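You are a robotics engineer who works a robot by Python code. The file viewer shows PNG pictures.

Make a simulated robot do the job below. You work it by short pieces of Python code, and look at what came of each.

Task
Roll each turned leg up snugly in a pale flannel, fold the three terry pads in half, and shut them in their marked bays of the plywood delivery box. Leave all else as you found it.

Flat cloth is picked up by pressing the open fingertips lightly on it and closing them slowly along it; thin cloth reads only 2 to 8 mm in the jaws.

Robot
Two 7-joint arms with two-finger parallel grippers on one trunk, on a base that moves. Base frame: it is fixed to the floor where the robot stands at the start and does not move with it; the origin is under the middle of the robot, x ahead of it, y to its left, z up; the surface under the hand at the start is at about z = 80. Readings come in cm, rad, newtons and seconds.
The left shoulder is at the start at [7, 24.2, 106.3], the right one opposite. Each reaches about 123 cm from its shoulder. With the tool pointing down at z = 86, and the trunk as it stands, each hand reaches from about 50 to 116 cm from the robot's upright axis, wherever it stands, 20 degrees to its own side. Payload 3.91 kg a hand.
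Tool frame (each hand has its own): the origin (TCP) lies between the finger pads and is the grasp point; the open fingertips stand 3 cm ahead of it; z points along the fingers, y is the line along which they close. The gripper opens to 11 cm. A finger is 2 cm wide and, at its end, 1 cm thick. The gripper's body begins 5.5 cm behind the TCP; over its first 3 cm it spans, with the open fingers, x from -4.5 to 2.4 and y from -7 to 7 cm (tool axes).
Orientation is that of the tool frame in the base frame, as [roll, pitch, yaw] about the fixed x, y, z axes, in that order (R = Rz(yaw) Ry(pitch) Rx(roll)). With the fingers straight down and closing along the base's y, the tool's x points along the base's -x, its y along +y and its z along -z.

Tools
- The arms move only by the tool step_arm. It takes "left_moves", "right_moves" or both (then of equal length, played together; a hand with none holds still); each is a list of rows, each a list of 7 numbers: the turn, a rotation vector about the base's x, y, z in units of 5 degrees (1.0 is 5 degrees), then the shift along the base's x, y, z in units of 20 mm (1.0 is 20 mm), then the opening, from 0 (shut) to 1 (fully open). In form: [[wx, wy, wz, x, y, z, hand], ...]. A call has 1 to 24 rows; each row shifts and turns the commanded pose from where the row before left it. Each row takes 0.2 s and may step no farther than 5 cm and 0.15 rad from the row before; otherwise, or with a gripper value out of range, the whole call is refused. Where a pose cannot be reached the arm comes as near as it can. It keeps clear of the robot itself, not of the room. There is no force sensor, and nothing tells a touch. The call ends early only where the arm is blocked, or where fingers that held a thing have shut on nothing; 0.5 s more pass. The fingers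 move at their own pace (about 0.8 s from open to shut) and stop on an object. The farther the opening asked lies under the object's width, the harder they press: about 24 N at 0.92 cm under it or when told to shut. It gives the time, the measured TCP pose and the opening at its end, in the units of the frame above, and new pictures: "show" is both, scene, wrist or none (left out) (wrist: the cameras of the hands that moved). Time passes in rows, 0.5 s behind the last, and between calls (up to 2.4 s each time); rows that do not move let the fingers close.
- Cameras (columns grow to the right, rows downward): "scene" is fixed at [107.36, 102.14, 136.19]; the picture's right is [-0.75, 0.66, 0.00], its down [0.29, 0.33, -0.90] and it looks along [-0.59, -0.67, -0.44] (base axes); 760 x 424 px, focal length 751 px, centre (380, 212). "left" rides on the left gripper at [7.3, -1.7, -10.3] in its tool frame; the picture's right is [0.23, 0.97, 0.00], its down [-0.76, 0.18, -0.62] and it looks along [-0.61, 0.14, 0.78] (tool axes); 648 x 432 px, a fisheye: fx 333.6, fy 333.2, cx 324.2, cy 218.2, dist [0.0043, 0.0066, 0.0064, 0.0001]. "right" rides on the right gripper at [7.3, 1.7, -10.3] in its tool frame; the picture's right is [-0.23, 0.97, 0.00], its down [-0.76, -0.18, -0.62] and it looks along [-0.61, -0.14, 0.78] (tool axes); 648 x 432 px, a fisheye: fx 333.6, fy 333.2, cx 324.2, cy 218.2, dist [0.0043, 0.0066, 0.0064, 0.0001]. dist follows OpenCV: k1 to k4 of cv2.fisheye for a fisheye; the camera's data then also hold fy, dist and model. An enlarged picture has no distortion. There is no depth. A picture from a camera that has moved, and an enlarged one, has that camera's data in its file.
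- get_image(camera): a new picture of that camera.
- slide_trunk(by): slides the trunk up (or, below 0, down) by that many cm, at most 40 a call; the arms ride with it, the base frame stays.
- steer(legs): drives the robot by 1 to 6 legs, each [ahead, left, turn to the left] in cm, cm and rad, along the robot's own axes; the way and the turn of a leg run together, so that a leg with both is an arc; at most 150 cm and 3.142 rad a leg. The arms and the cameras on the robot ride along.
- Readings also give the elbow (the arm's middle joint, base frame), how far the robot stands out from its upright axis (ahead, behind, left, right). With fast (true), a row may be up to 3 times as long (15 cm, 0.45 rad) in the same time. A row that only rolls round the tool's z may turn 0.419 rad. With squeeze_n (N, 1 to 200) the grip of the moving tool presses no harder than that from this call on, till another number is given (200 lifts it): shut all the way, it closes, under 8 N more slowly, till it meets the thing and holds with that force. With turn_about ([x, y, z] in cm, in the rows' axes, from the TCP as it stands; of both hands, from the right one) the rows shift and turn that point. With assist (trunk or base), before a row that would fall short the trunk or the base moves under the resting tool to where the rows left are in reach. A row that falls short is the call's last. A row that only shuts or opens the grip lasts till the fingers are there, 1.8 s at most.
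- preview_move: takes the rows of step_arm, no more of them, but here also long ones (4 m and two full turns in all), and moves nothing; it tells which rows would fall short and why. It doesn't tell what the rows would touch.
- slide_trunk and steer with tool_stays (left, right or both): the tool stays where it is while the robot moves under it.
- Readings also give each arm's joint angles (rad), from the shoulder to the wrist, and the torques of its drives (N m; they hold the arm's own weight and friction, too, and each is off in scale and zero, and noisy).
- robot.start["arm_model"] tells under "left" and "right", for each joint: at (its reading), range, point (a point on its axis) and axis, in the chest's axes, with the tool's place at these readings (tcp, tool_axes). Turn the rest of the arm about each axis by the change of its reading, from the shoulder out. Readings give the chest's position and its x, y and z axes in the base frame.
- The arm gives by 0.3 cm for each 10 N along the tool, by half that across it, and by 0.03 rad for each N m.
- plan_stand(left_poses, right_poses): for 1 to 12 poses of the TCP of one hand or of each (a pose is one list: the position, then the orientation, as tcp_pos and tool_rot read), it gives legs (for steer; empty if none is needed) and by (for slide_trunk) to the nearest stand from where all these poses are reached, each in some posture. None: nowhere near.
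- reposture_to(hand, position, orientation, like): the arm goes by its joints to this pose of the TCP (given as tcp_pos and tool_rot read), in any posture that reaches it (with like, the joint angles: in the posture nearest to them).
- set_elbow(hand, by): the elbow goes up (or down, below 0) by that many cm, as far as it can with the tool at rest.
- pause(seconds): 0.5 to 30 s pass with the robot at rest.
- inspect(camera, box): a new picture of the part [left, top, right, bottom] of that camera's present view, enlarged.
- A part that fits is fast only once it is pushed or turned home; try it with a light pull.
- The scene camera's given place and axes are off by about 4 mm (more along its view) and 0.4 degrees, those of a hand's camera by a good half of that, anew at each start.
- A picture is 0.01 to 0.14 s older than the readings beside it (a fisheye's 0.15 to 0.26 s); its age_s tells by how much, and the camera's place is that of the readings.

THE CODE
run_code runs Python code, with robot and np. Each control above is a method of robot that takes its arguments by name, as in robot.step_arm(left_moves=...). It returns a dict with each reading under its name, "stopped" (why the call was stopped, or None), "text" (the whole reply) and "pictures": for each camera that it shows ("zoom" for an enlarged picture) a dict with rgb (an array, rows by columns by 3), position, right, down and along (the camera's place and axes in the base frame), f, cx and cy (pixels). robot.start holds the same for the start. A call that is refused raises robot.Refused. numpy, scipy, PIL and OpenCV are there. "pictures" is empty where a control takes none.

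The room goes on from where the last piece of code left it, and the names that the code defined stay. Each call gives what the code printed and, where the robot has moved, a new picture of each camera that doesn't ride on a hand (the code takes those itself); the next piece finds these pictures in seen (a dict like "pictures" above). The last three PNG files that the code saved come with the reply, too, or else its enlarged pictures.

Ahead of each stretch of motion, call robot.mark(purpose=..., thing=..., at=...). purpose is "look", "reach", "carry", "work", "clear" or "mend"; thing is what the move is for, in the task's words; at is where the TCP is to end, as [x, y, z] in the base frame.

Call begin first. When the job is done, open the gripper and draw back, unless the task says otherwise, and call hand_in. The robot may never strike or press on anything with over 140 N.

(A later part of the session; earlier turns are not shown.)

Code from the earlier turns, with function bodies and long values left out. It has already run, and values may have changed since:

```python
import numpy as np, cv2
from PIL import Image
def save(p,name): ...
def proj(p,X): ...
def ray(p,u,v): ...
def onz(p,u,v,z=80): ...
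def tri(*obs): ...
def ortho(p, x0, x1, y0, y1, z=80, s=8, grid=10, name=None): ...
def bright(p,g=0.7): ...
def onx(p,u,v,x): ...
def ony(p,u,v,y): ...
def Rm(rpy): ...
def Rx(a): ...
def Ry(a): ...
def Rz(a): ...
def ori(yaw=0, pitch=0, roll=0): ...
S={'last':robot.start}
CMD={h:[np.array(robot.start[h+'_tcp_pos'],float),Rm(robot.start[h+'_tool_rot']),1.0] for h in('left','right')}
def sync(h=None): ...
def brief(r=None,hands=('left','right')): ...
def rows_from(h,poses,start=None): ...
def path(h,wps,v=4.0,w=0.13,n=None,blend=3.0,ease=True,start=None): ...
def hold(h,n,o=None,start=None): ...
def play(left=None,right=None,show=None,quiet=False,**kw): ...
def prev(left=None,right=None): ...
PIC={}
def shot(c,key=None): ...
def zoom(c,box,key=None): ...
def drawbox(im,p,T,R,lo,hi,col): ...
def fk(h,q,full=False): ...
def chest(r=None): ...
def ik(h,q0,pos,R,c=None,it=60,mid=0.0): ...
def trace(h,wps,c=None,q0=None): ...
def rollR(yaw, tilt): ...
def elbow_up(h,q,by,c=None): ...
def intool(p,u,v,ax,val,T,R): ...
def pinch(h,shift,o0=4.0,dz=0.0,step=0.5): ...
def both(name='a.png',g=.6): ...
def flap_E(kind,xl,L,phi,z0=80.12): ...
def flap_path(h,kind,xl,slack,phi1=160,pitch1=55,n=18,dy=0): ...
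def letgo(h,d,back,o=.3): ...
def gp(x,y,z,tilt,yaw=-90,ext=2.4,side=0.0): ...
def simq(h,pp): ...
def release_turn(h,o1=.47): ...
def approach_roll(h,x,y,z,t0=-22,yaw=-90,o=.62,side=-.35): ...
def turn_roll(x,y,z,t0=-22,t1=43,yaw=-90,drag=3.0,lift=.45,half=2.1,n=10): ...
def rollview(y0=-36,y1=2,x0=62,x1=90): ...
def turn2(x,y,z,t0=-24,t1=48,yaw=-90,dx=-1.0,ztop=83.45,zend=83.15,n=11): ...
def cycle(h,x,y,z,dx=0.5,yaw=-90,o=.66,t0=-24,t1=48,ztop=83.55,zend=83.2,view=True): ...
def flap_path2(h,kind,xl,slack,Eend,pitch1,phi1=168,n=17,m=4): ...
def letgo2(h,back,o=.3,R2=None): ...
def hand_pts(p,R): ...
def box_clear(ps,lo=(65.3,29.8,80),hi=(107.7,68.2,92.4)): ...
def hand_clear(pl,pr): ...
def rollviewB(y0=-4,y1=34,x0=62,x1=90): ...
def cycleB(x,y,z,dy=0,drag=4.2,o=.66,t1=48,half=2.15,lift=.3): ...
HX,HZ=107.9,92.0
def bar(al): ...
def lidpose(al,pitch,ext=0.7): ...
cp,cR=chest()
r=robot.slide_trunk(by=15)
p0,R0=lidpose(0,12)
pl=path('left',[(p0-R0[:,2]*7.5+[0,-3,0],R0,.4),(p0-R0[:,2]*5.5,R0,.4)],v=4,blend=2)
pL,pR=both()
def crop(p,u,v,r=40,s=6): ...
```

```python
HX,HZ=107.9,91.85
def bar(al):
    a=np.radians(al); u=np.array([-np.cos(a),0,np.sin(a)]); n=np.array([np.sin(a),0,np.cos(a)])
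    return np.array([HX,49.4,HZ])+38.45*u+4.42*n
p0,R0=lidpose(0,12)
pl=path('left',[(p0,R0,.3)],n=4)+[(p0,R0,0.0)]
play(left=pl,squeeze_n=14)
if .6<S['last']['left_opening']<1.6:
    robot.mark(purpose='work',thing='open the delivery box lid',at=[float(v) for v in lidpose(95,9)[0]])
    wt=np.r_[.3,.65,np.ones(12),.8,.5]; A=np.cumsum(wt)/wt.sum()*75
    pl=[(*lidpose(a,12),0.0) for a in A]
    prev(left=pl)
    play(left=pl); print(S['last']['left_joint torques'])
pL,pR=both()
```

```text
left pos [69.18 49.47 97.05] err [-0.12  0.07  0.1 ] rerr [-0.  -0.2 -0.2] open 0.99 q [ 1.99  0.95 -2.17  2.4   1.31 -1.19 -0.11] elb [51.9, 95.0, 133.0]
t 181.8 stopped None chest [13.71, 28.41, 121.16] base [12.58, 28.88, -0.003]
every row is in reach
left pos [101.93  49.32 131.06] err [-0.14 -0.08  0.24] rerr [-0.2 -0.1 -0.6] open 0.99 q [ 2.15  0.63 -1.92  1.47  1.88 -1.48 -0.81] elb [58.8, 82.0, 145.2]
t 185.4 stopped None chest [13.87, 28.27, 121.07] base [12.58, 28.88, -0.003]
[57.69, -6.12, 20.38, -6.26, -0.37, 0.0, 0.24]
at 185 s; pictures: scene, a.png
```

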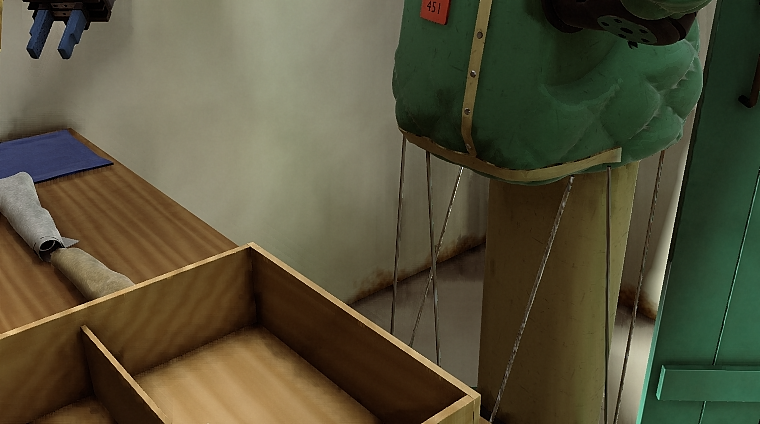

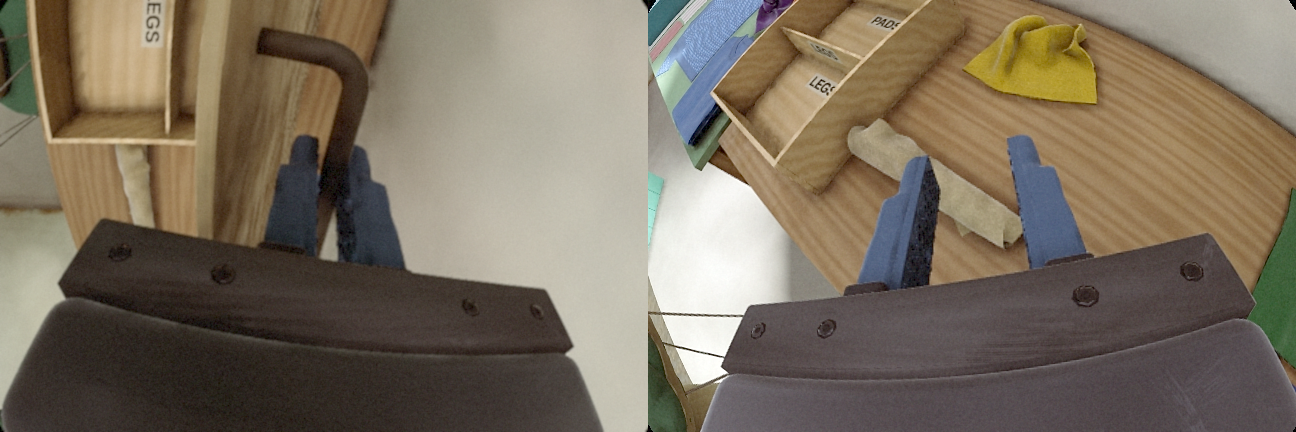

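```python
zr=zoom('right',[50,0,330,200],'boxR'); zl=zoom('left',[20,0,240,170],'boxL'); zs=zoom('scene',[0,230,500,424],'boxS')
Image.fromarray(np.hstack([bright(zr,.8)['rgb'],bright(zl,.8)['rgb']])).save('a.png'); save(bright(zs,.7),'b.png')
s=shot('scene')
print('divider top at right wall',ony(s,84,326,30.9),'front corner top',ony(s,250,243,30.2),'floor corner',ony(s,258,326,30.9))
print(tri((s,84,326),(pL,167,131)),tri((s,250,243),(pL,48,141),(pR,127,165)))
wt=np.r_[.5,1,1,1,.8,.5,.3]; A=75+np.cumsum(wt)/wt.sum()*20
pl=[(lidpose(a,12-3*(a-75)/20)[0]+[0,0,.15],lidpose(a,12-3*(a-75)/20)[1],0.0) for a in A]
play(left=pl); print(S['last']['left_joint torques'])
pL,pR=both('c.png')
```

```text
divider top at right wall [87.26 30.9  89.38] front corner top [65.75 30.2  91.49] floor corner [66.05 30.9  79.6 ]
(array([87.63, 31.6 , 89.85]), array([0.17, 0.17])) (array([65.79, 30.53, 91.78]), array([0.17, 0.11, 0.27]))
left pos [115.54  49.32 130.71] err [-0.   -0.08  0.1 ] rerr [-0.4  0.  -0.6] open 0.99 q [ 2.02  0.41 -1.89  0.95  1.91 -1.55 -1.08] elb [66.5, 70.9, 142.3]
t 187.1 stopped None chest [14.04, 28.17, 121.03] base [12.58, 28.88, -0.003]
[73.76, -0.17, 17.8, -6.62, -0.63, -0.29, 0.22]
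at 187 s; pictures: scene, a.png, b.png, c.png
```

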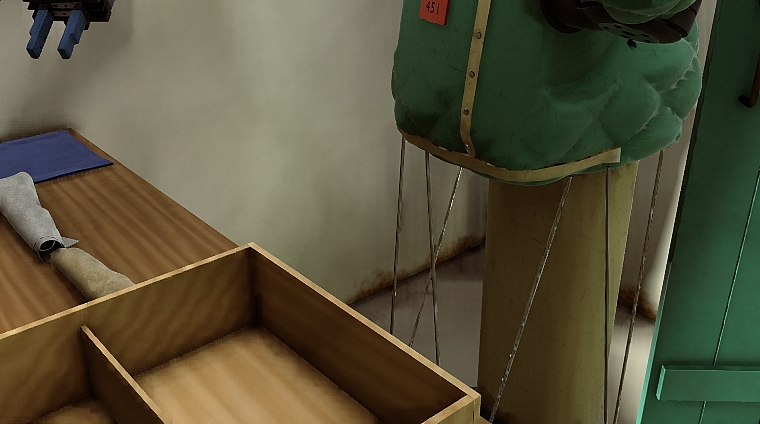

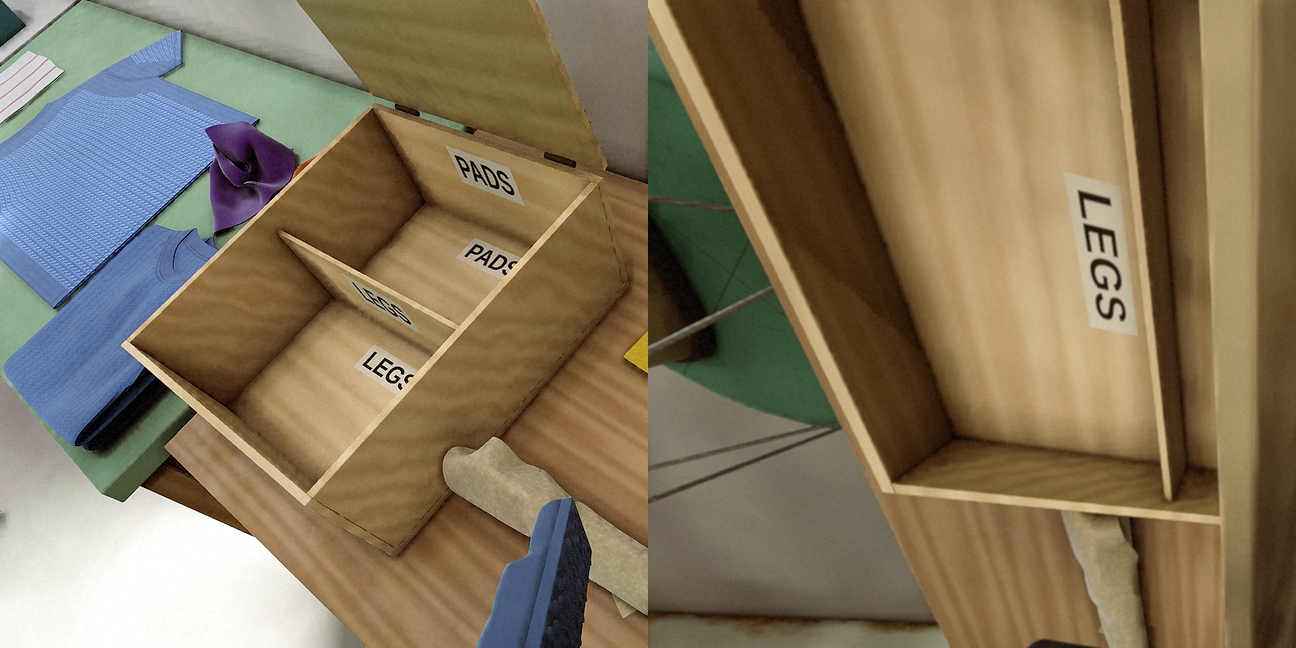

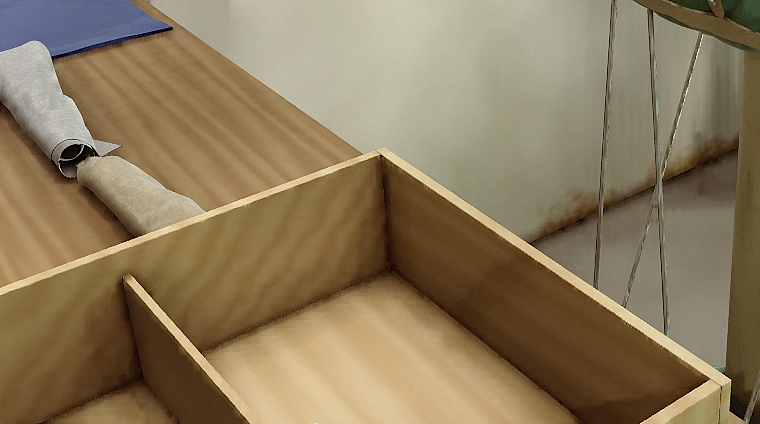

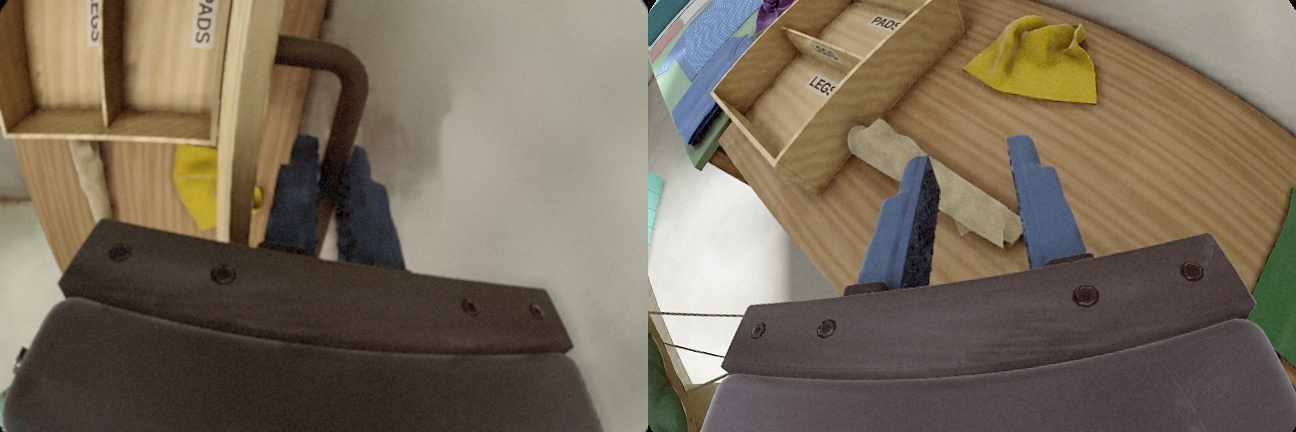

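```python
z0=zoom('left',[220,20,420,250])
p,R,_=CMD['left']
robot.mark(purpose='clear',thing='handle of the delivery box lid',at=[float(v) for v in p+[.5,0,0]])
play(left=[(p+[.25,0,0],R,.17),(p+[.5,0,0],R,.19),(p+[.5,0,0],R,.19),(p+[.5,0,0],R,.19)])
z1_=zoom('left',[220,20,420,250])
Image.fromarray(np.hstack([bright(z0,.6)['rgb'],bright(z1_,.6)['rgb']])).save('a.png')
z=zoom('right',[80,0,170,50]); save(bright(z,.8),'b.png')
```

```text
left pos [116.04  49.43 130.67] err [-0.    0.03  0.06] rerr [-0.2 -0.1 -0.1] open 2.08 q [ 2.02  0.39 -1.92  0.93  1.92 -1.55 -1.08] elb [66.7, 70.2, 142.5]
t 188.4 stopped None chest [14.02, 28.25, 121.08] base [12.58, 28.88, -0.003]
at 188 s; pictures: scene, a.png, b.png
```

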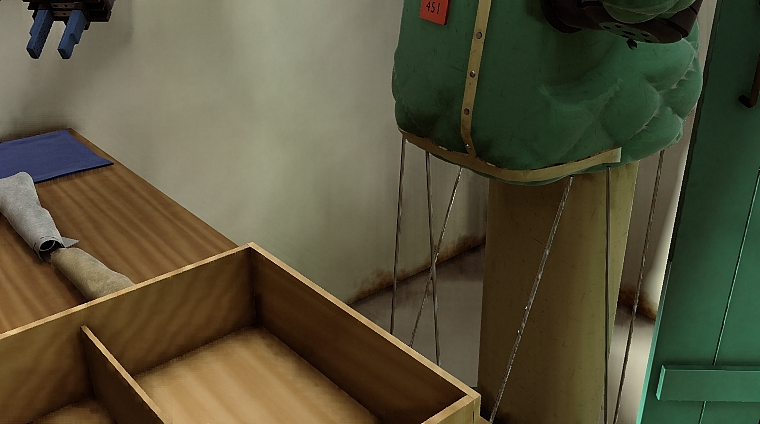

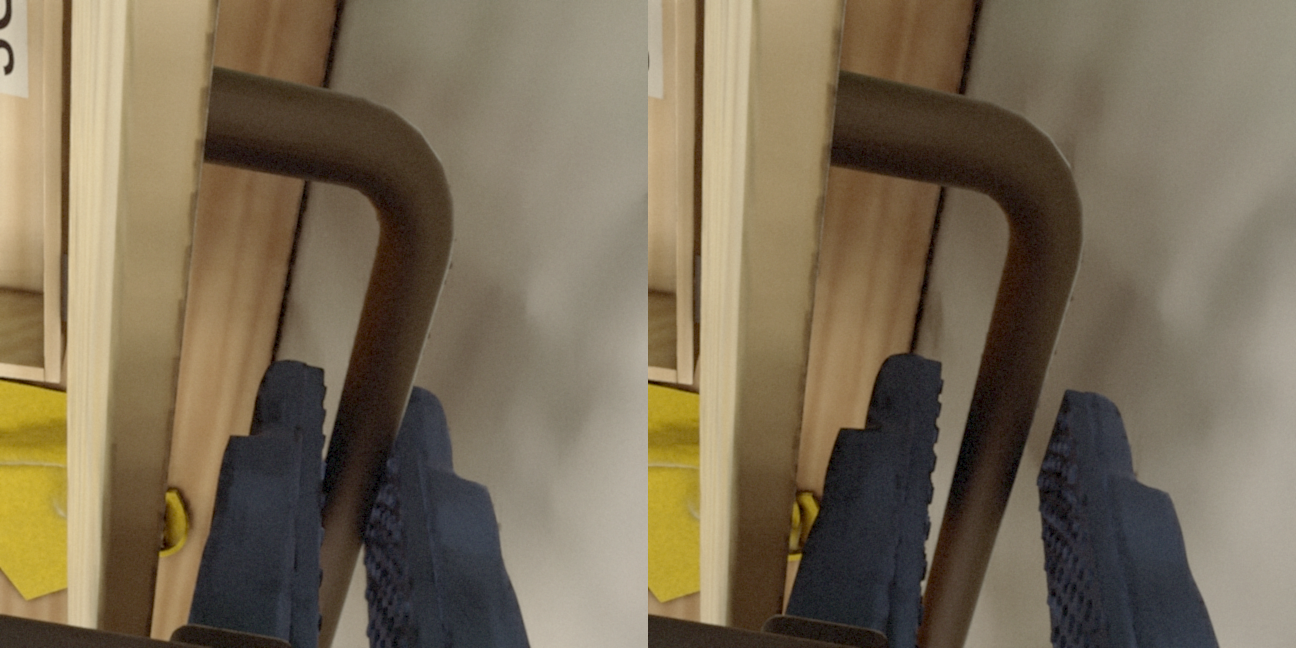

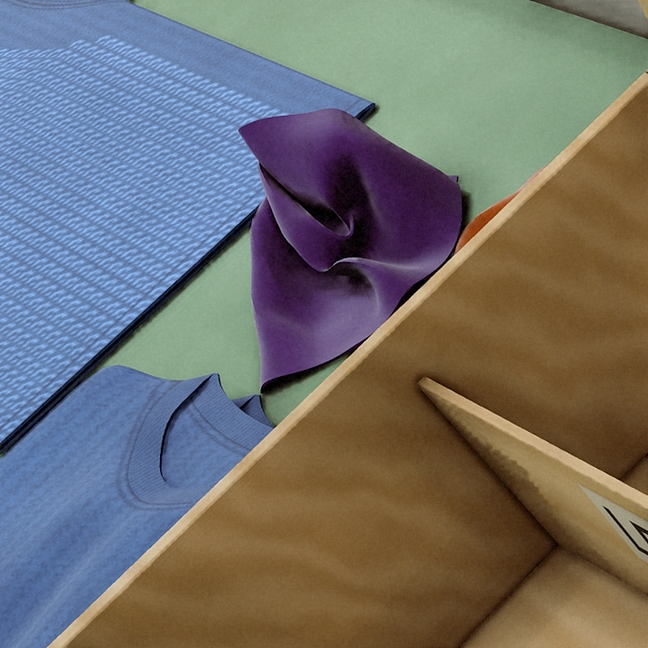

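```python
p,R,o=CMD['left']
pl=path('left',[(p-R[:,2]*9.3,R,.19),((102,40,139.5),rollR(-75,6),.3),((96,23,118),ori(-30),.42),((98.5,20.5,96),ori(-8),.45)],v=4,blend=2.0)
pr=path('right',[((85,-8,108),Ry(-20)@ori(-80),.4),((101,2,96),ori(20),.45)],n=len(pl))
def lid_clear(ps):
    a=np.radians(95); u=np.array([-np.cos(a),0,np.sin(a)]); n=np.array([np.sin(a),0,np.cos(a)]); m=1e9
    for p,R,_ in ps:
        X=hand_pts(p,R)-[HX,0,HZ]; L=np.stack([X@u,X[:,1],X@n],1)
        d=np.linalg.norm(np.maximum(0,np.maximum(np.array([0,30.1,-.2])-L,L-np.array([42.6,68.2,.6]))),axis=1); m=min(m,d.min())
    return round(m,1)
print(len(pl),lid_clear(pl[4:]),box_clear(pl),hand_clear(pl,pr))
prev(left=pl,right=pr); simq('left',pl); simq('right',pr)
for q in pl[:7]: print(np.round(q[0]+3*q[1][:,2],1))
```

```text
20 3.0 4.7 5.3
every row is in reach
left q [ 1.89  0.16 -2.18  1.4   2.02 -1.11  0.89] elbow [ 72.  58. 136.] min [ 62.  58. 136.] max [ 72.  71. 150.] wrist [ 99.  20. 115.] e 0.00
right q [ 1.47  0.74 -1.53  1.51 -1.65  1.54 -2.72] elbow [ 63. -30. 117.] min [ 26. -50. 117.] max [ 63. -30. 120.] wrist [101.   2. 115.] e 0.00
[116.2  49.4 129.8]
[115.6  49.4 133.7]
[114.3  48.8 136.6]
[111.2  46.5 136.7]
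[108.   44.2 136.7]
[104.7  41.8 136.6]
[102.2  39.4 135.6]
at 188 s; pictures: scene
```

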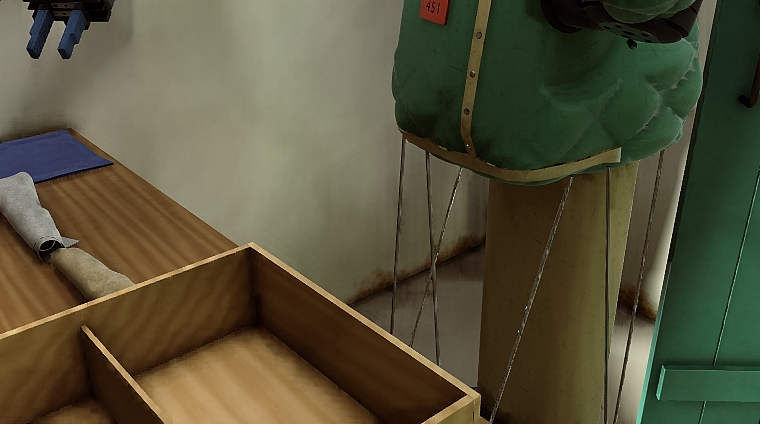

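```python
p,R,o=CMD['left']
up=[(p-R[:,2]*d,R,.19) for d in (1.5,4.5,7.5,9.6)]
pl=up+path('left',[((102,41,140),rollR(-75,6),.3),((96,23,118),ori(-30),.42),((98.5,20.5,96),ori(-8),.45)],v=4,blend=2.0,start=up[-1])
pr=path('right',[((85,-8,108),Ry(-20)@ori(-80),.4),((101,2,96),ori(20),.45)],n=len(pl))
print(len(pl),lid_clear(pl[4:]),box_clear(pl),hand_clear(pl,pr))
robot.mark(purpose='reach',thing='near corners of the yellow terry pad',at=[100,20.5,83.4])
play(left=pl,right=pr,squeeze_n=200)
pL,pR=both(g=.75); PIC['Ly']=pL; PIC['Ry']=pR
Image.fromarray(np.hstack([ortho(bright(pL,.8),92,124,-4,30,z=80.45,s=20,grid=2),ortho(bright(pR,.8),92,124,-4,30,z=80.45,s=20,grid=2)])).save('b.png')
```

```text
22 3.0 4.7 5.3
left pos [98.45 20.58 96.02] err [-0.05  0.08  0.02] rerr [-0.1 -0.1 -0.1] open 4.87 q [ 1.91  0.17 -2.18  1.43  2.01 -1.1   0.91] elb [71.6, 58.6, 136.9]
right pos [101.     2.1   96.04] err [0.   0.1  0.04] rerr [ 0.   0.2 -0.1] open 4.98 q [ 1.49  0.75 -1.54  1.54 -1.64  1.54 -2.71] elb [61.7, -30.1, 117.8]
t 194.0 stopped None chest [14.38, 28.25, 121.13] base [12.58, 28.88, -0.003]
at 194 s; pictures: scene, a.png, b.png
```

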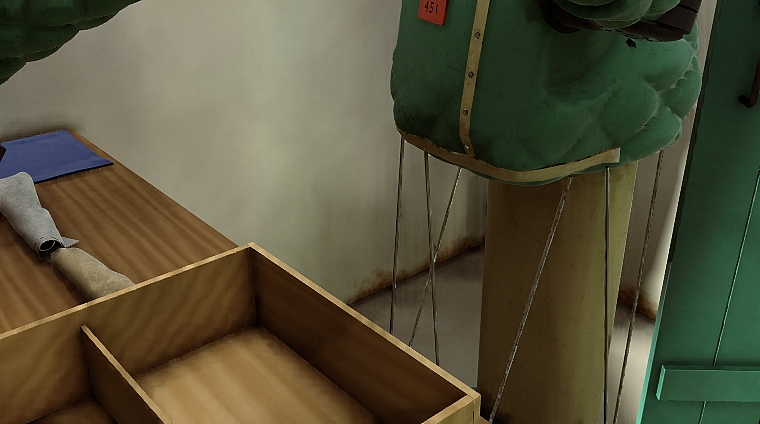

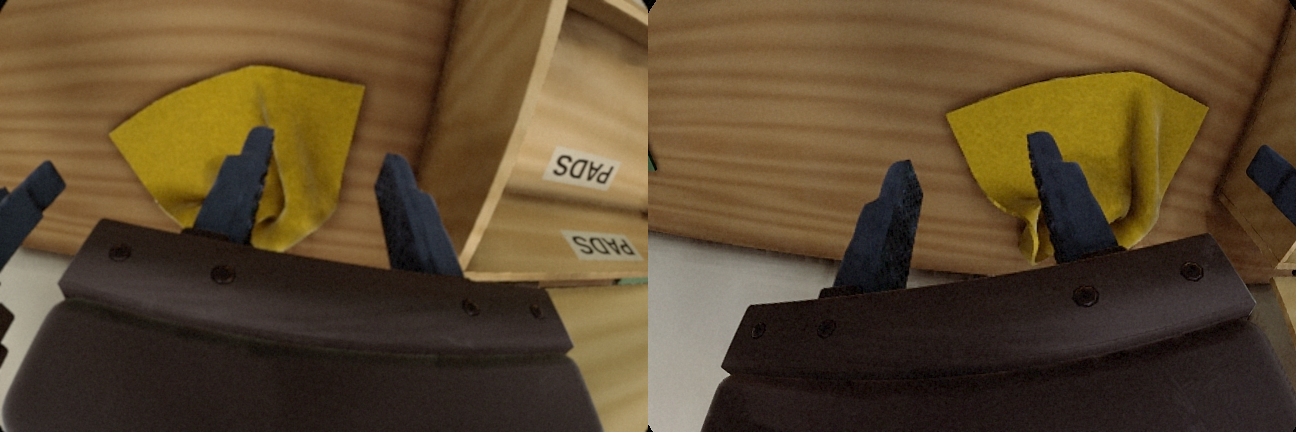

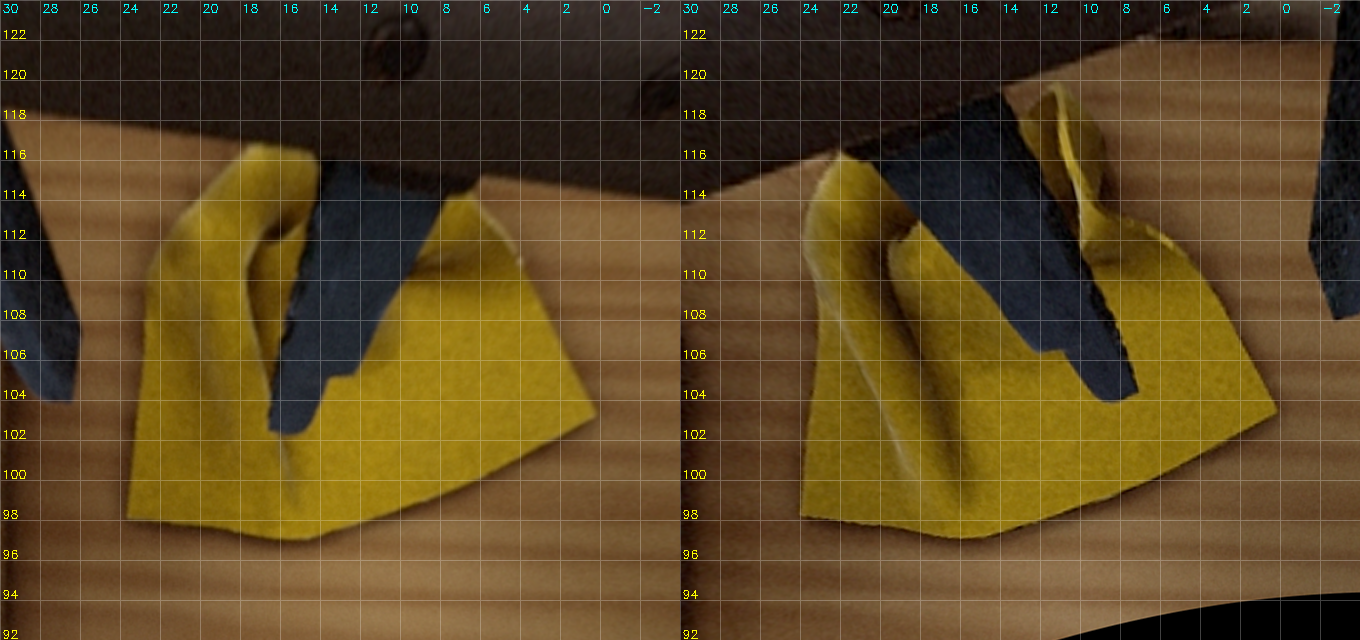

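```python
print(tri((pL,365,86),(pR,560,107)),tri((pL,109,134),(pR,298,114)))
t0=(S['last']['left_joint torques'],S['last']['right_joint torques'])
pl=path('left',[((99.35,20.45,85.5),ori(-6.5),4/11),((99.35,20.45,83.35),None,None)],v=2.5,blend=1)
pr=path('right',[((103.3,3.8,85.5),ori(25),4/11),((103.3,3.8,83.35),None,None)],n=len(pl),blend=1)
print(hand_clear(pl,pr),box_clear(pl))
play(left=pl,right=pr); print(t0); print(S['last']['left_joint torques'],S['last']['right_joint torques'])
pL,pR=both(g=.7)
```

```text
(array([98.1 , 23.65, 80.7 ]), array([0.07, 0.07])) (array([103.39,   0.16,  80.31]), array([0.08, 0.08]))
3.8 2.8
left pos [99.25 20.53 83.45] err [-0.1   0.08  0.1 ] rerr [ 0.2 -0.1 -0.1] open 3.99 q [ 1.73  0.14 -2.19  1.34  1.88 -1.04  0.96] elb [73.7, 57.2, 127.5]
right pos [103.26   3.92  83.47] err [-0.04  0.12  0.12] rerr [-0.   0.1  0.1] open 3.99 q [ 1.37  0.67 -1.58  1.41 -1.72  1.4  -2.83] elb [63.6, -26.6, 112.1]
t 195.9 stopped None chest [14.34, 28.29, 121.06] base [12.58, 28.88, -0.003]
([70.11, 2.02, 21.37, -5.85, 0.15, -0.09, -0.05], [43.73, 0.8, 22.86, -2.77, 0.07, 0.35, 0.41])
[70.52, 0.44, 19.15, -4.31, 0.17, -0.13, -0.17] [44.18, 3.82, 19.57, -2.94, 0.29, 0.67, 0.18]
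at 196 s; pictures: scene, a.png
```

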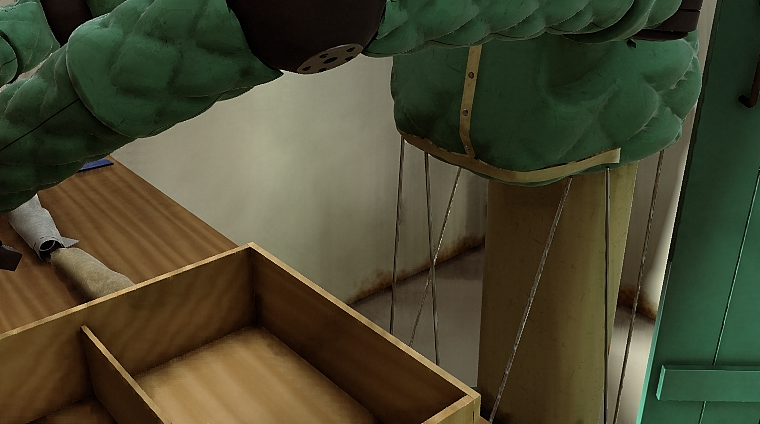

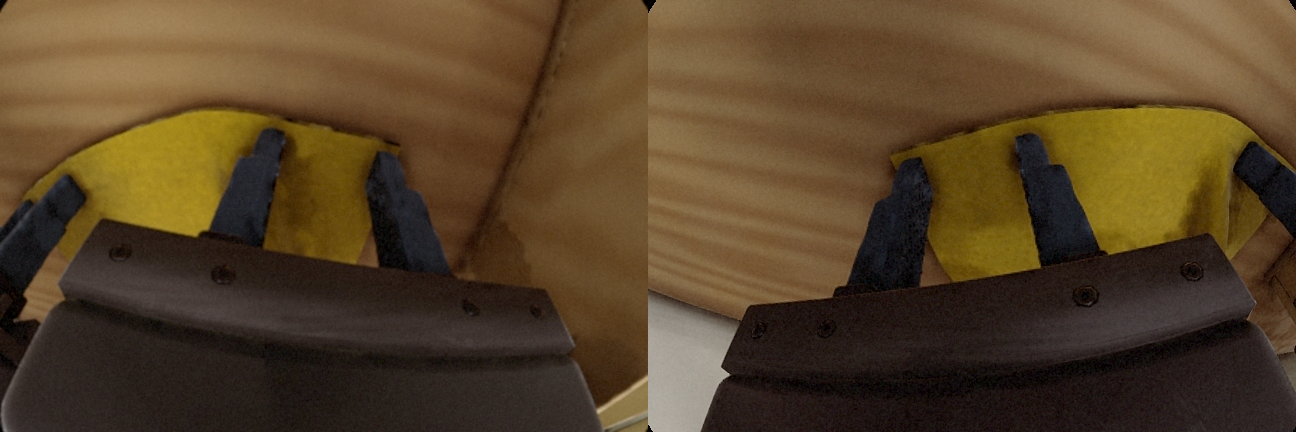

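```python
def twist(ps,deg):
    n=max(1,len(ps)-2); return [(p,Rz(deg*min(1,(i+1)/n))@R,o) for i,(p,R,o) in enumerate(ps)]
pl=twist(pinch('left',(0.1,-.95,0),dz=-.03),8); pr=twist(pinch('right',(-.35,.9,0),dz=-.03),-6)
print(hand_clear(pl,pr),np.linalg.norm(pl[-1][0]-pr[-1][0]))
robot.mark(purpose='work',thing='pinch the yellow pad\'s near corners',at=[float(v) for v in pl[-1][0]])
play(left=pl,right=pr)
pL,pR=both(g=.7)
```

```text
2.2 15.208221460775752
left pos [99.43 19.57 83.4 ] err [-0.02  0.07  0.08] rerr [ 0.1  0.1 -0.4] open 0.44 q [ 1.73  0.12 -2.2   1.32  1.91 -1.03  1.08] elb [73.7, 56.0, 127.7]
right pos [102.98   4.8   83.44] err [0.03 0.1  0.12] rerr [0.4 0.1 0.2] open 0.61 q [ 1.36  0.67 -1.58  1.42 -1.72  1.4  -2.71] elb [63.7, -26.4, 111.9]
t 197.7 stopped None chest [14.35, 28.27, 121.08] base [12.58, 28.88, -0.003]
at 198 s; pictures: scene, a.png
```

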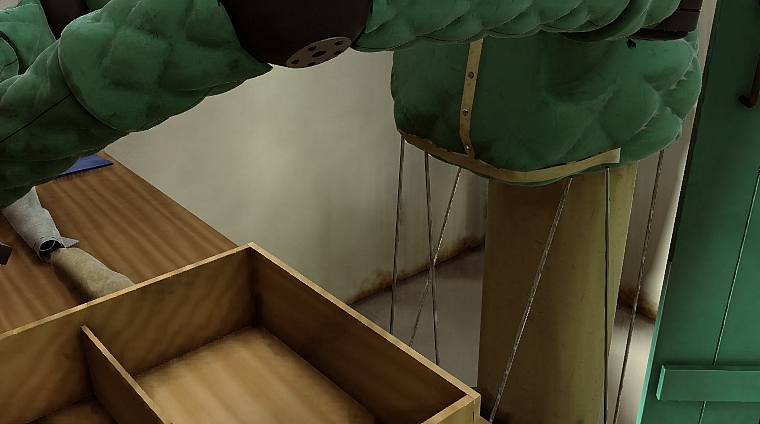

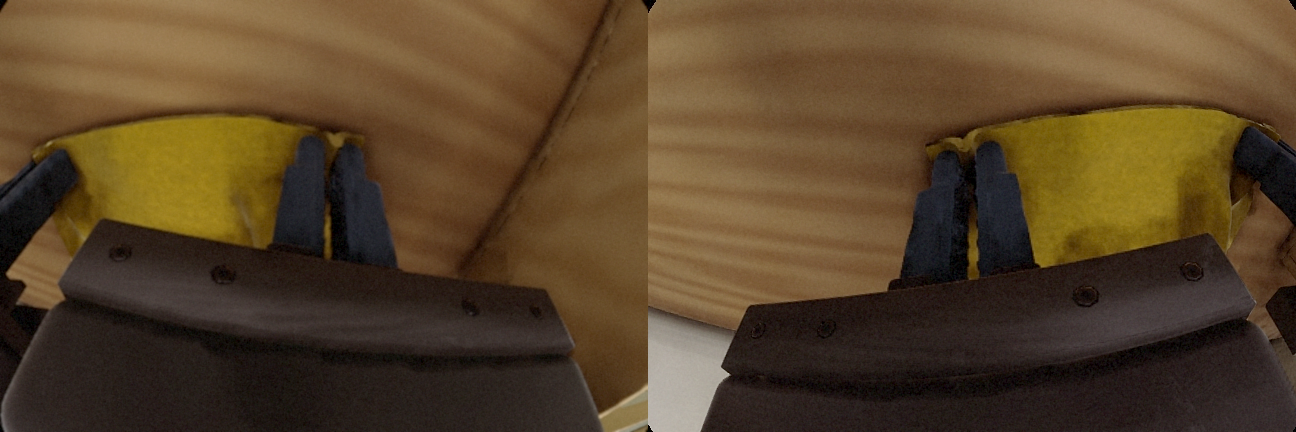

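```python
robot.mark(purpose='work',thing='lift the yellow pad to hang flat',at=[96,13.0,111])
pl=path('left',[((100,17.5,93),ori(1),0),((96,13.0,111),ori(0),0)],v=3.5,blend=4)
pr=path('right',[((102,2.3,93),ori(10),0),((96,-2.4,111),ori(0),0)],n=len(pl),blend=4)
print([round(float(np.linalg.norm(a[0]-b[0])),1) for a,b in zip(pl,pr)],hand_clear(pl,pr)); simq('right',pr)
play(left=pl,right=pr)
pL,pR=both(g=.7)
```

```text
[15.2, 15.3, 15.3, 15.3, 15.3, 15.3, 15.4, 15.4, 15.4, 15.4] 2.2
right q [ 1.62  0.86 -1.46  1.65 -1.54  1.71 -2.35] elbow [ 59. -35. 123.] min [ 59. -35. 112.] max [ 64. -27. 123.] wrist [ 96.  -2. 130.] e 0.00
left pos [ 95.85  13.09 111.15] err [-0.15  0.09  0.15] rerr [ 0.3 -0.1 -0.2] open 0.44 q [ 2.02  0.11 -2.03  1.39  2.09 -1.29  1.1 ] elb [69.6, 55.3, 143.0]
right pos [ 95.89  -2.4  111.12] err [-0.11 -0.    0.12] rerr [-0.1  0.1  0.1] open 0.59 q [ 1.63  0.87 -1.47  1.67 -1.53  1.71 -2.35] elb [57.4, -34.8, 123.8]
t 200.8 stopped None chest [14.3, 28.16, 121.08] base [12.58, 28.87, -0.003]
at 201 s; pictures: scene, a.png
```

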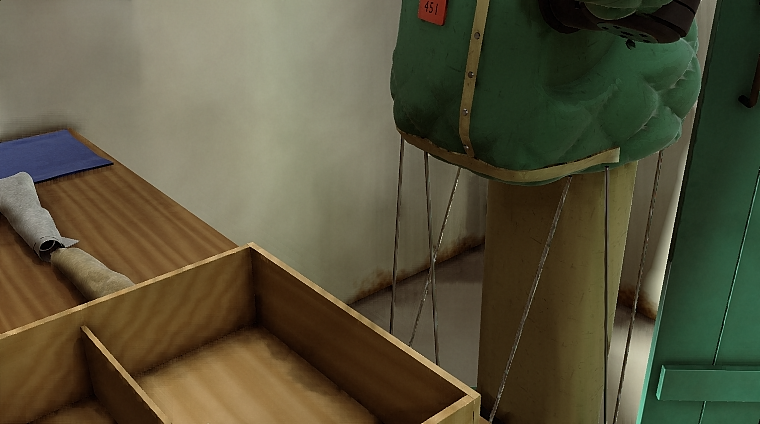

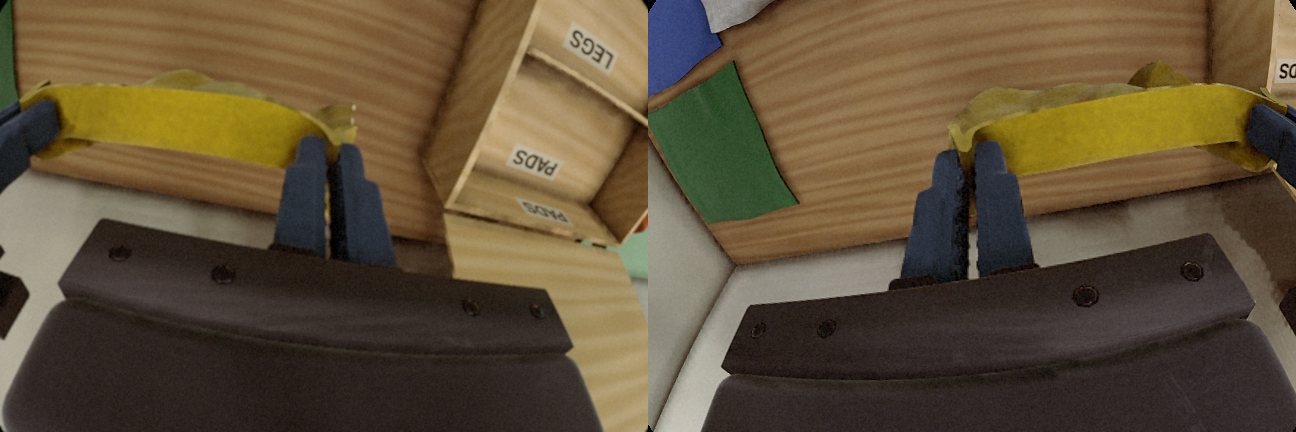

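```python
a=zoom('left',[20,20,380,220]); b=zoom('right',[280,20,640,220])
Image.fromarray(np.hstack([bright(a,.7)['rgb'],bright(b,.7)['rgb']])).save('a.png')
Image.fromarray(np.hstack([ortho(bright(pL,.7),86,112,-12,24,z=85,s=18,grid=2),ortho(bright(pR,.7),86,112,-12,24,z=85,s=18,grid=2)])).save('b.png')
```

```text
at 204 s; pictures: a.png, b.png
```

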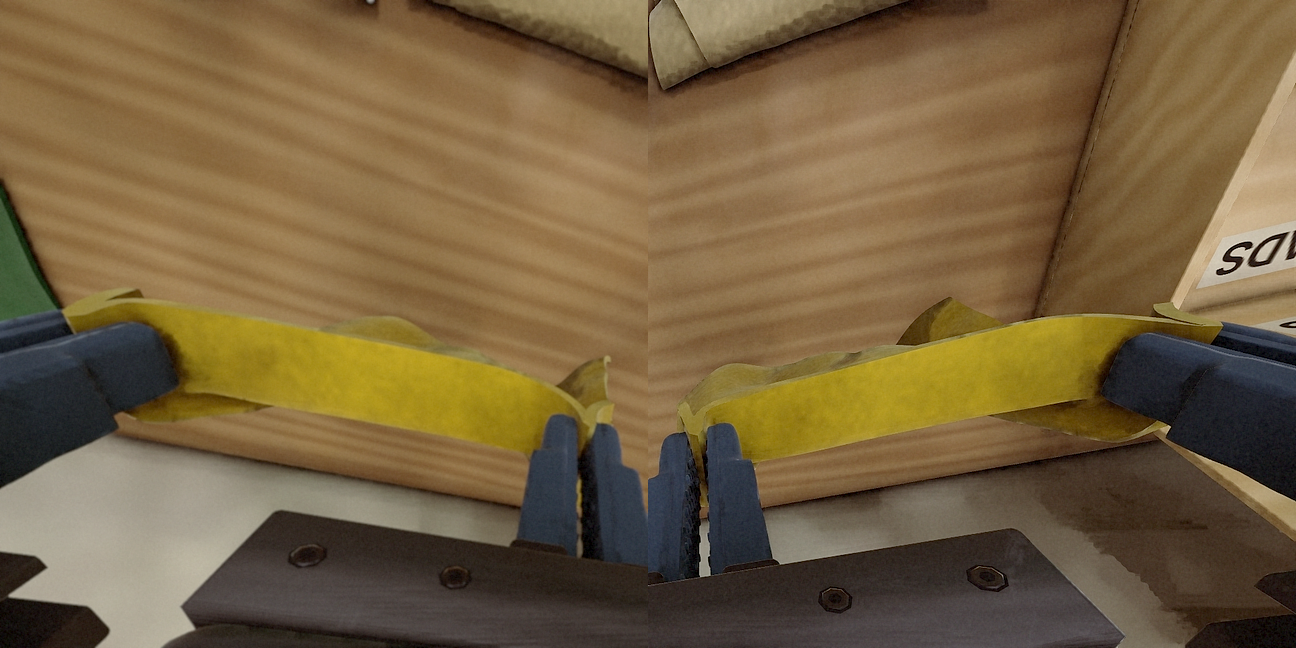

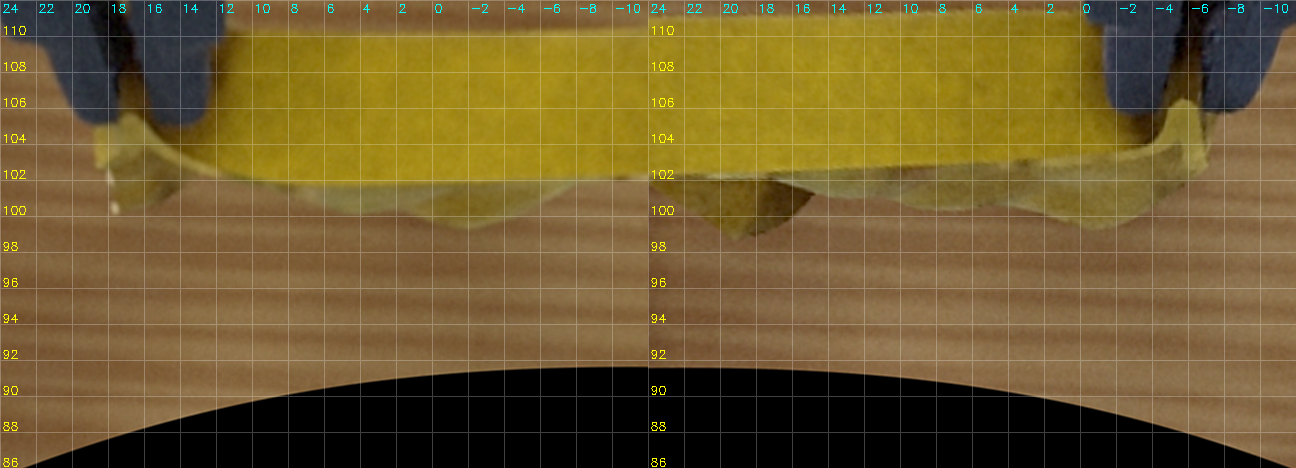

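```python
robot.mark(purpose='work',thing='fold the yellow terry pad in half',at=[105.5,13,92])
W=[(96.3,106),(100.8,102.5),(106.5,96.5),(109.8,92.5),(108.5,92.3),(105.8,91.3)]
def pair(W,yl,yr,v=2.2,blend=1.2,R=None):
    R=ori(0) if R is None else R
    pl=path('left',[((x,yl,z),R,0) for x,z in W],v=v,blend=blend)
    pr=path('right',[((x,yr,z),R,0) for x,z in W],n=len(pl),v=v,blend=blend)
    return pl,pr
pl,pr=pair(W,13.0,-2.4)
def arm_lid(h,pp):
    a=np.radians(95); u=np.array([-np.cos(a),0,np.sin(a)]); n=np.array([np.sin(a),0,np.cos(a)]); m=1e9; mb=1e9
    q=np.array(S['last'][h+'_joint angles'])
    for p_,R_,_ in pp:
        q,e,pts=ik(h,q,p_,R_); X=np.linspace(pts[3],pts[5],15); rad=np.linspace(8,5.5,15)
        Y=X-[HX,0,HZ]; L=np.stack([Y@u,Y[:,1],Y@n],1)
        m=min(m,(np.linalg.norm(np.maximum(0,np.maximum(np.array([0,30.1,-.2])-L,L-np.array([42.6,68.2,.6]))),axis=1)-rad).min())
        mb=min(mb,(np.linalg.norm(np.maximum(0,np.maximum(np.array([65.3,29.8,80])-X,X-np.array([107.7,68.2,91.8]))),axis=1)-rad).min())
    return round(m,1),round(mb,1)
print(len(pl),arm_lid('left',pl)); prev(left=pl,right=pr); simq('right',pr)
play(left=pl,right=pr)
pL,pR=both(g=.7)
Image.fromarray(np.hstack([ortho(bright(pL,.7),94,122,-12,24,z=80.5,s=18,grid=2),ortho(bright(pR,.7),94,122,-12,24,z=80.5,s=18,grid=2)])).save('b.png')
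```

```text
14 (np.float64(6.9), np.float64(18.0))
every row is in reach
right q [ 1.44  0.71 -1.55  1.34 -1.66  1.49 -2.51] elbow [ 64. -29. 115.] min [ 59. -35. 115.] max [ 65. -27. 122.] wrist [106.  -2. 110.] e 0.00
left pos [105.6   13.08  91.39] err [-0.2   0.08  0.09] rerr [ 0.2 -0.  -0.2] open 0.44 q [ 1.74 -0.   -2.11  1.06  1.99 -1.19  0.94] elb [73.6, 49.4, 128.2]
right pos [105.73  -2.35  91.41] err [-0.07  0.05  0.11] rerr [-0.1  0.1  0.1] open 0.59 q [ 1.44  0.73 -1.54  1.37 -1.67  1.49 -2.5 ] elb [62.4, -28.9, 115.6]
t 207.7 stopped None chest [14.46, 28.15, 121.11] base [12.58, 28.88, -0.003]
at 208 s; pictures: scene, a.png, b.png
```

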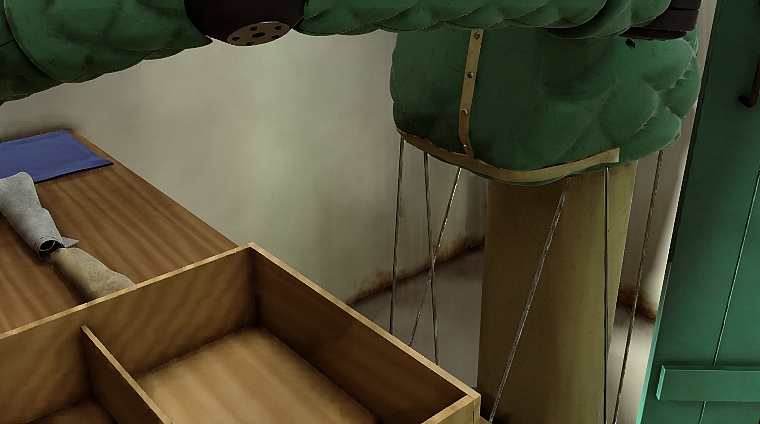

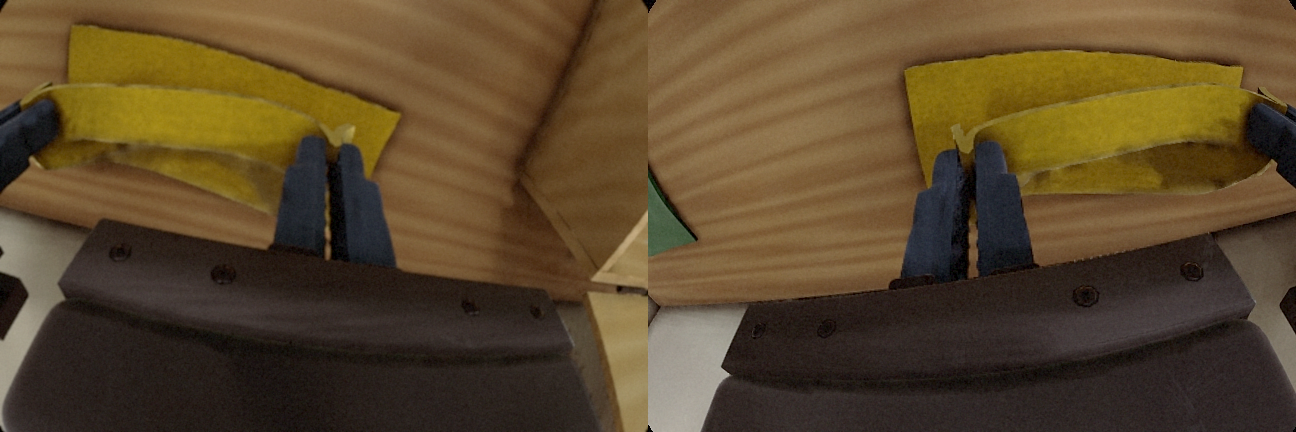

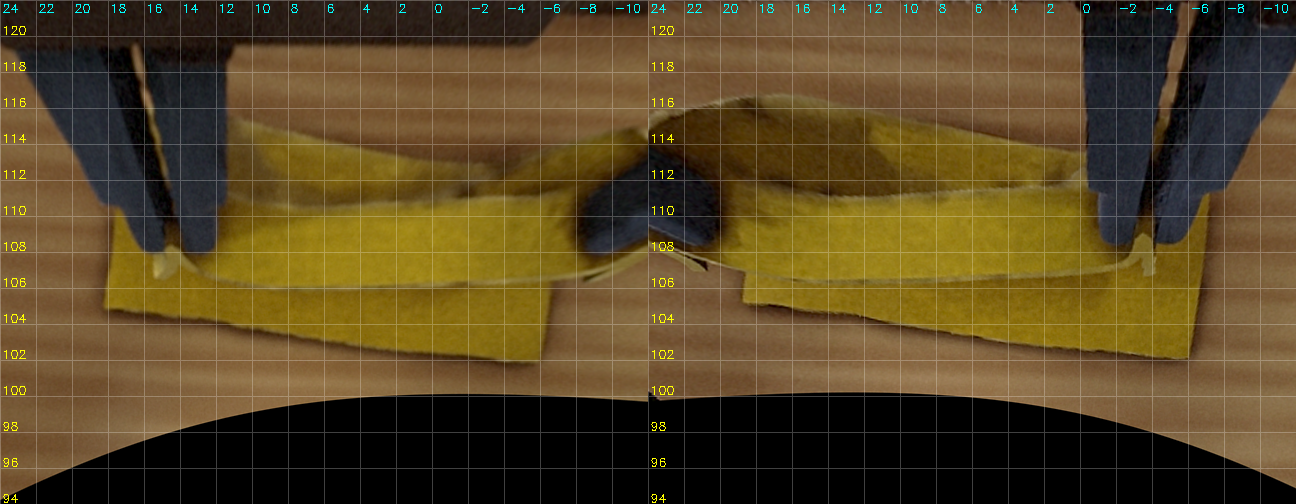

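```python
Rf=ori(-7)
pl=path('left',[((109.2,13.3,87.3),ori(-5),0),((106.0,13.65,84.6),Rf,0),((106.0,13.65,84.0),Rf,0)],v=1.5,blend=1)
pr=path('right',[((107.6,-2.0,87.3),ori(-5),0),((104.15,-1.65,84.6),Rf,0),((104.15,-1.65,84.0),Rf,0)],n=len(pl),v=1.5,blend=1)
robot.mark(purpose='work',thing='fold the yellow terry pad in half',at=[106,13.65,84.0])
play(left=pl,right=pr)
pL,pR=both(g=.7)
Image.fromarray(np.hstack([ortho(bright(pL,.7),96,122,-12,24,z=80.9,s=18,grid=2),ortho(bright(pR,.7),96,122,-12,24,z=80.9,s=18,grid=2)])).save('b.png')
```

```text
left pos [105.8   13.73  84.13] err [-0.2   0.08  0.13] rerr [-0.1 -0.1 -0.1] open 0.44 q [ 1.66 -0.02 -2.14  1.02  1.96 -1.13  0.8 ] elb [74.0, 48.7, 123.7]
right pos [104.07  -1.54  84.13] err [-0.08  0.11  0.13] rerr [0.1 0.1 0.3] open 0.59 q [ 1.37  0.73 -1.57  1.39 -1.7   1.41 -2.35] elb [61.9, -28.9, 112.5]
t 209.6 stopped None chest [14.45, 28.16, 121.07] base [12.58, 28.88, -0.003]
at 210 s; pictures: scene, a.png, b.png
```

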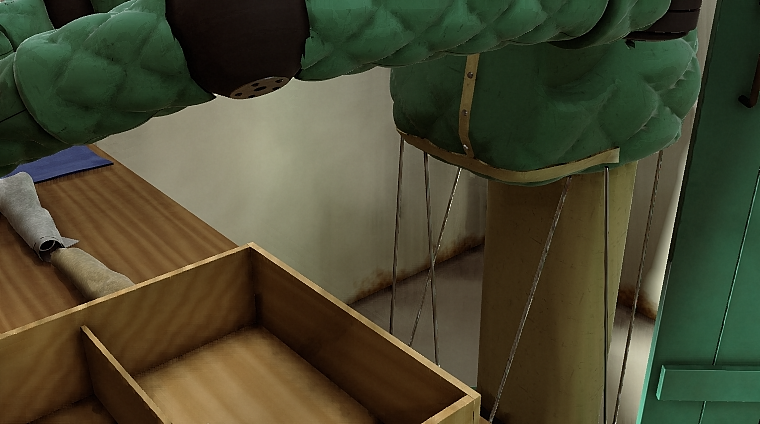

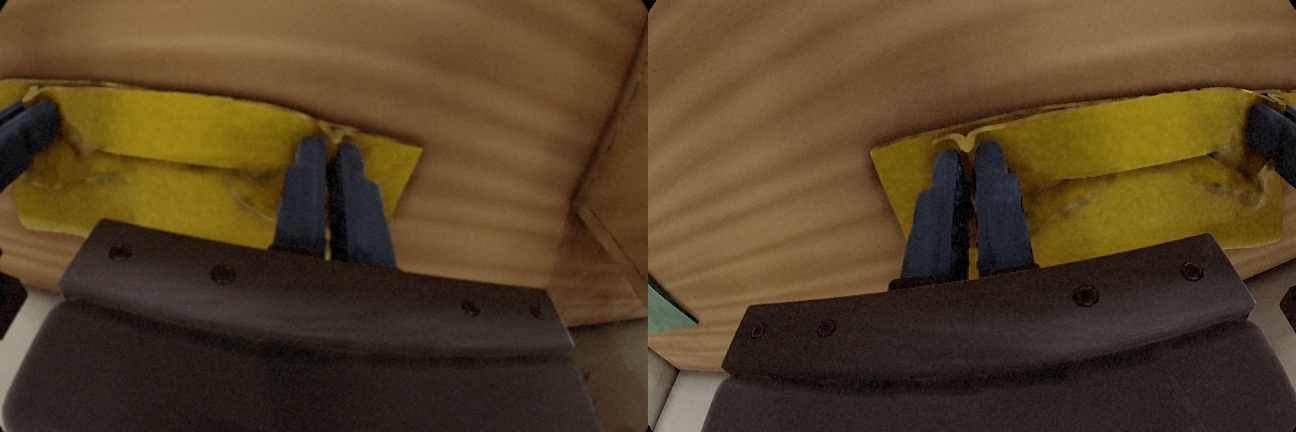

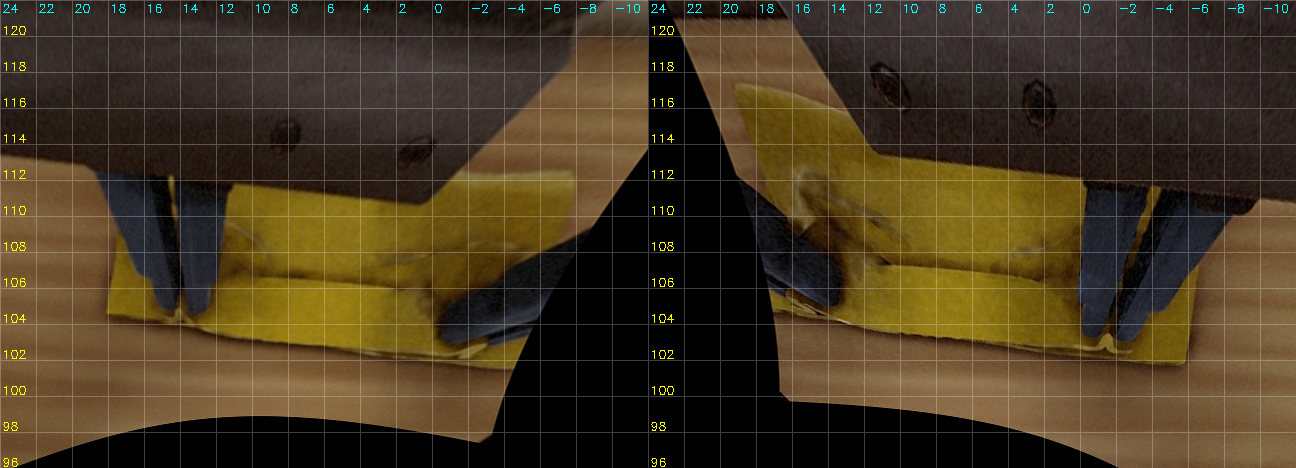

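```python
def pairc(W,c,yaw,sep,v=2.0,blend=1.2):
    """W: (distance along the pad's normal from c, TCP z)"""
    t=Rz(yaw)@[0,1,0]; n=Rz(yaw)@[1,0,0]; R=ori(yaw); c=np.array([c[0],c[1],0])
    pl=path('left',[(c+t*sep/2+n*d+[0,0,z],R,0) for d,z in W],v=v,blend=blend)
    pr=path('right',[(c-t*sep/2+n*d+[0,0,z],R,0) for d,z in W],n=len(pl),v=v,blend=blend)
    return pl,pr
arc=[(11.9-1.0-9.3*np.cos(np.radians(a)),83.9+9.3*np.sin(np.radians(a))) for a in (70,50,30,12)]
W=[(2.2,89),(5.0,94.0),(9.6,94.0),(10.2,93.0)]+arc[:2]
pl,pr=pairc(W,(103.5,6.2),-7,15.4)
print(np.round(arc,1),len(pl),arm_lid('left',pl),max(q[0][0] for q in pl)); prev(left=pl,right=pr)
robot.mark(purpose='mend',thing='take the tuck out of the yellow pad\'s fold',at=[float(v) for v in pl[-1][0]])
play(left=pl,right=pr)
pL,pR=both(g=.7)
Image.fromarray(np.hstack([ortho(bright(pL,.7),96,122,-12,24,z=80.5,s=18,grid=2),ortho(bright(pR,.7),96,122,-12,24,z=80.5,s=18,grid=2)])).save('b.png')
```

```text
[[ 7.7 92.6]
 [ 4.9 91. ]
 [ 2.8 88.6]
 [ 1.8 85.8]] 13 (np.float64(5.6), np.float64(12.6)) 114.0419835089246
every row is in reach
left pos [109.15  13.27  91.07] err [-0.17  0.03  0.05] rerr [ 0.3 -0.  -0. ] open 0.44 q [ 1.7  -0.04 -2.1   0.91  2.01 -1.23  0.73] elb [73.7, 47.2, 126.1]
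right pos [107.4   -2.    91.09] err [-0.05  0.04  0.07] rerr [0.1 0.1 0.3] open 0.59 q [ 1.44  0.7  -1.53  1.32 -1.67  1.49 -2.4 ] elb [63.4, -27.6, 115.4]
t 212.6 stopped None chest [14.48, 28.15, 121.1] base [12.58, 28.87, -0.003]
at 213 s; pictures: scene, a.png, b.png
```

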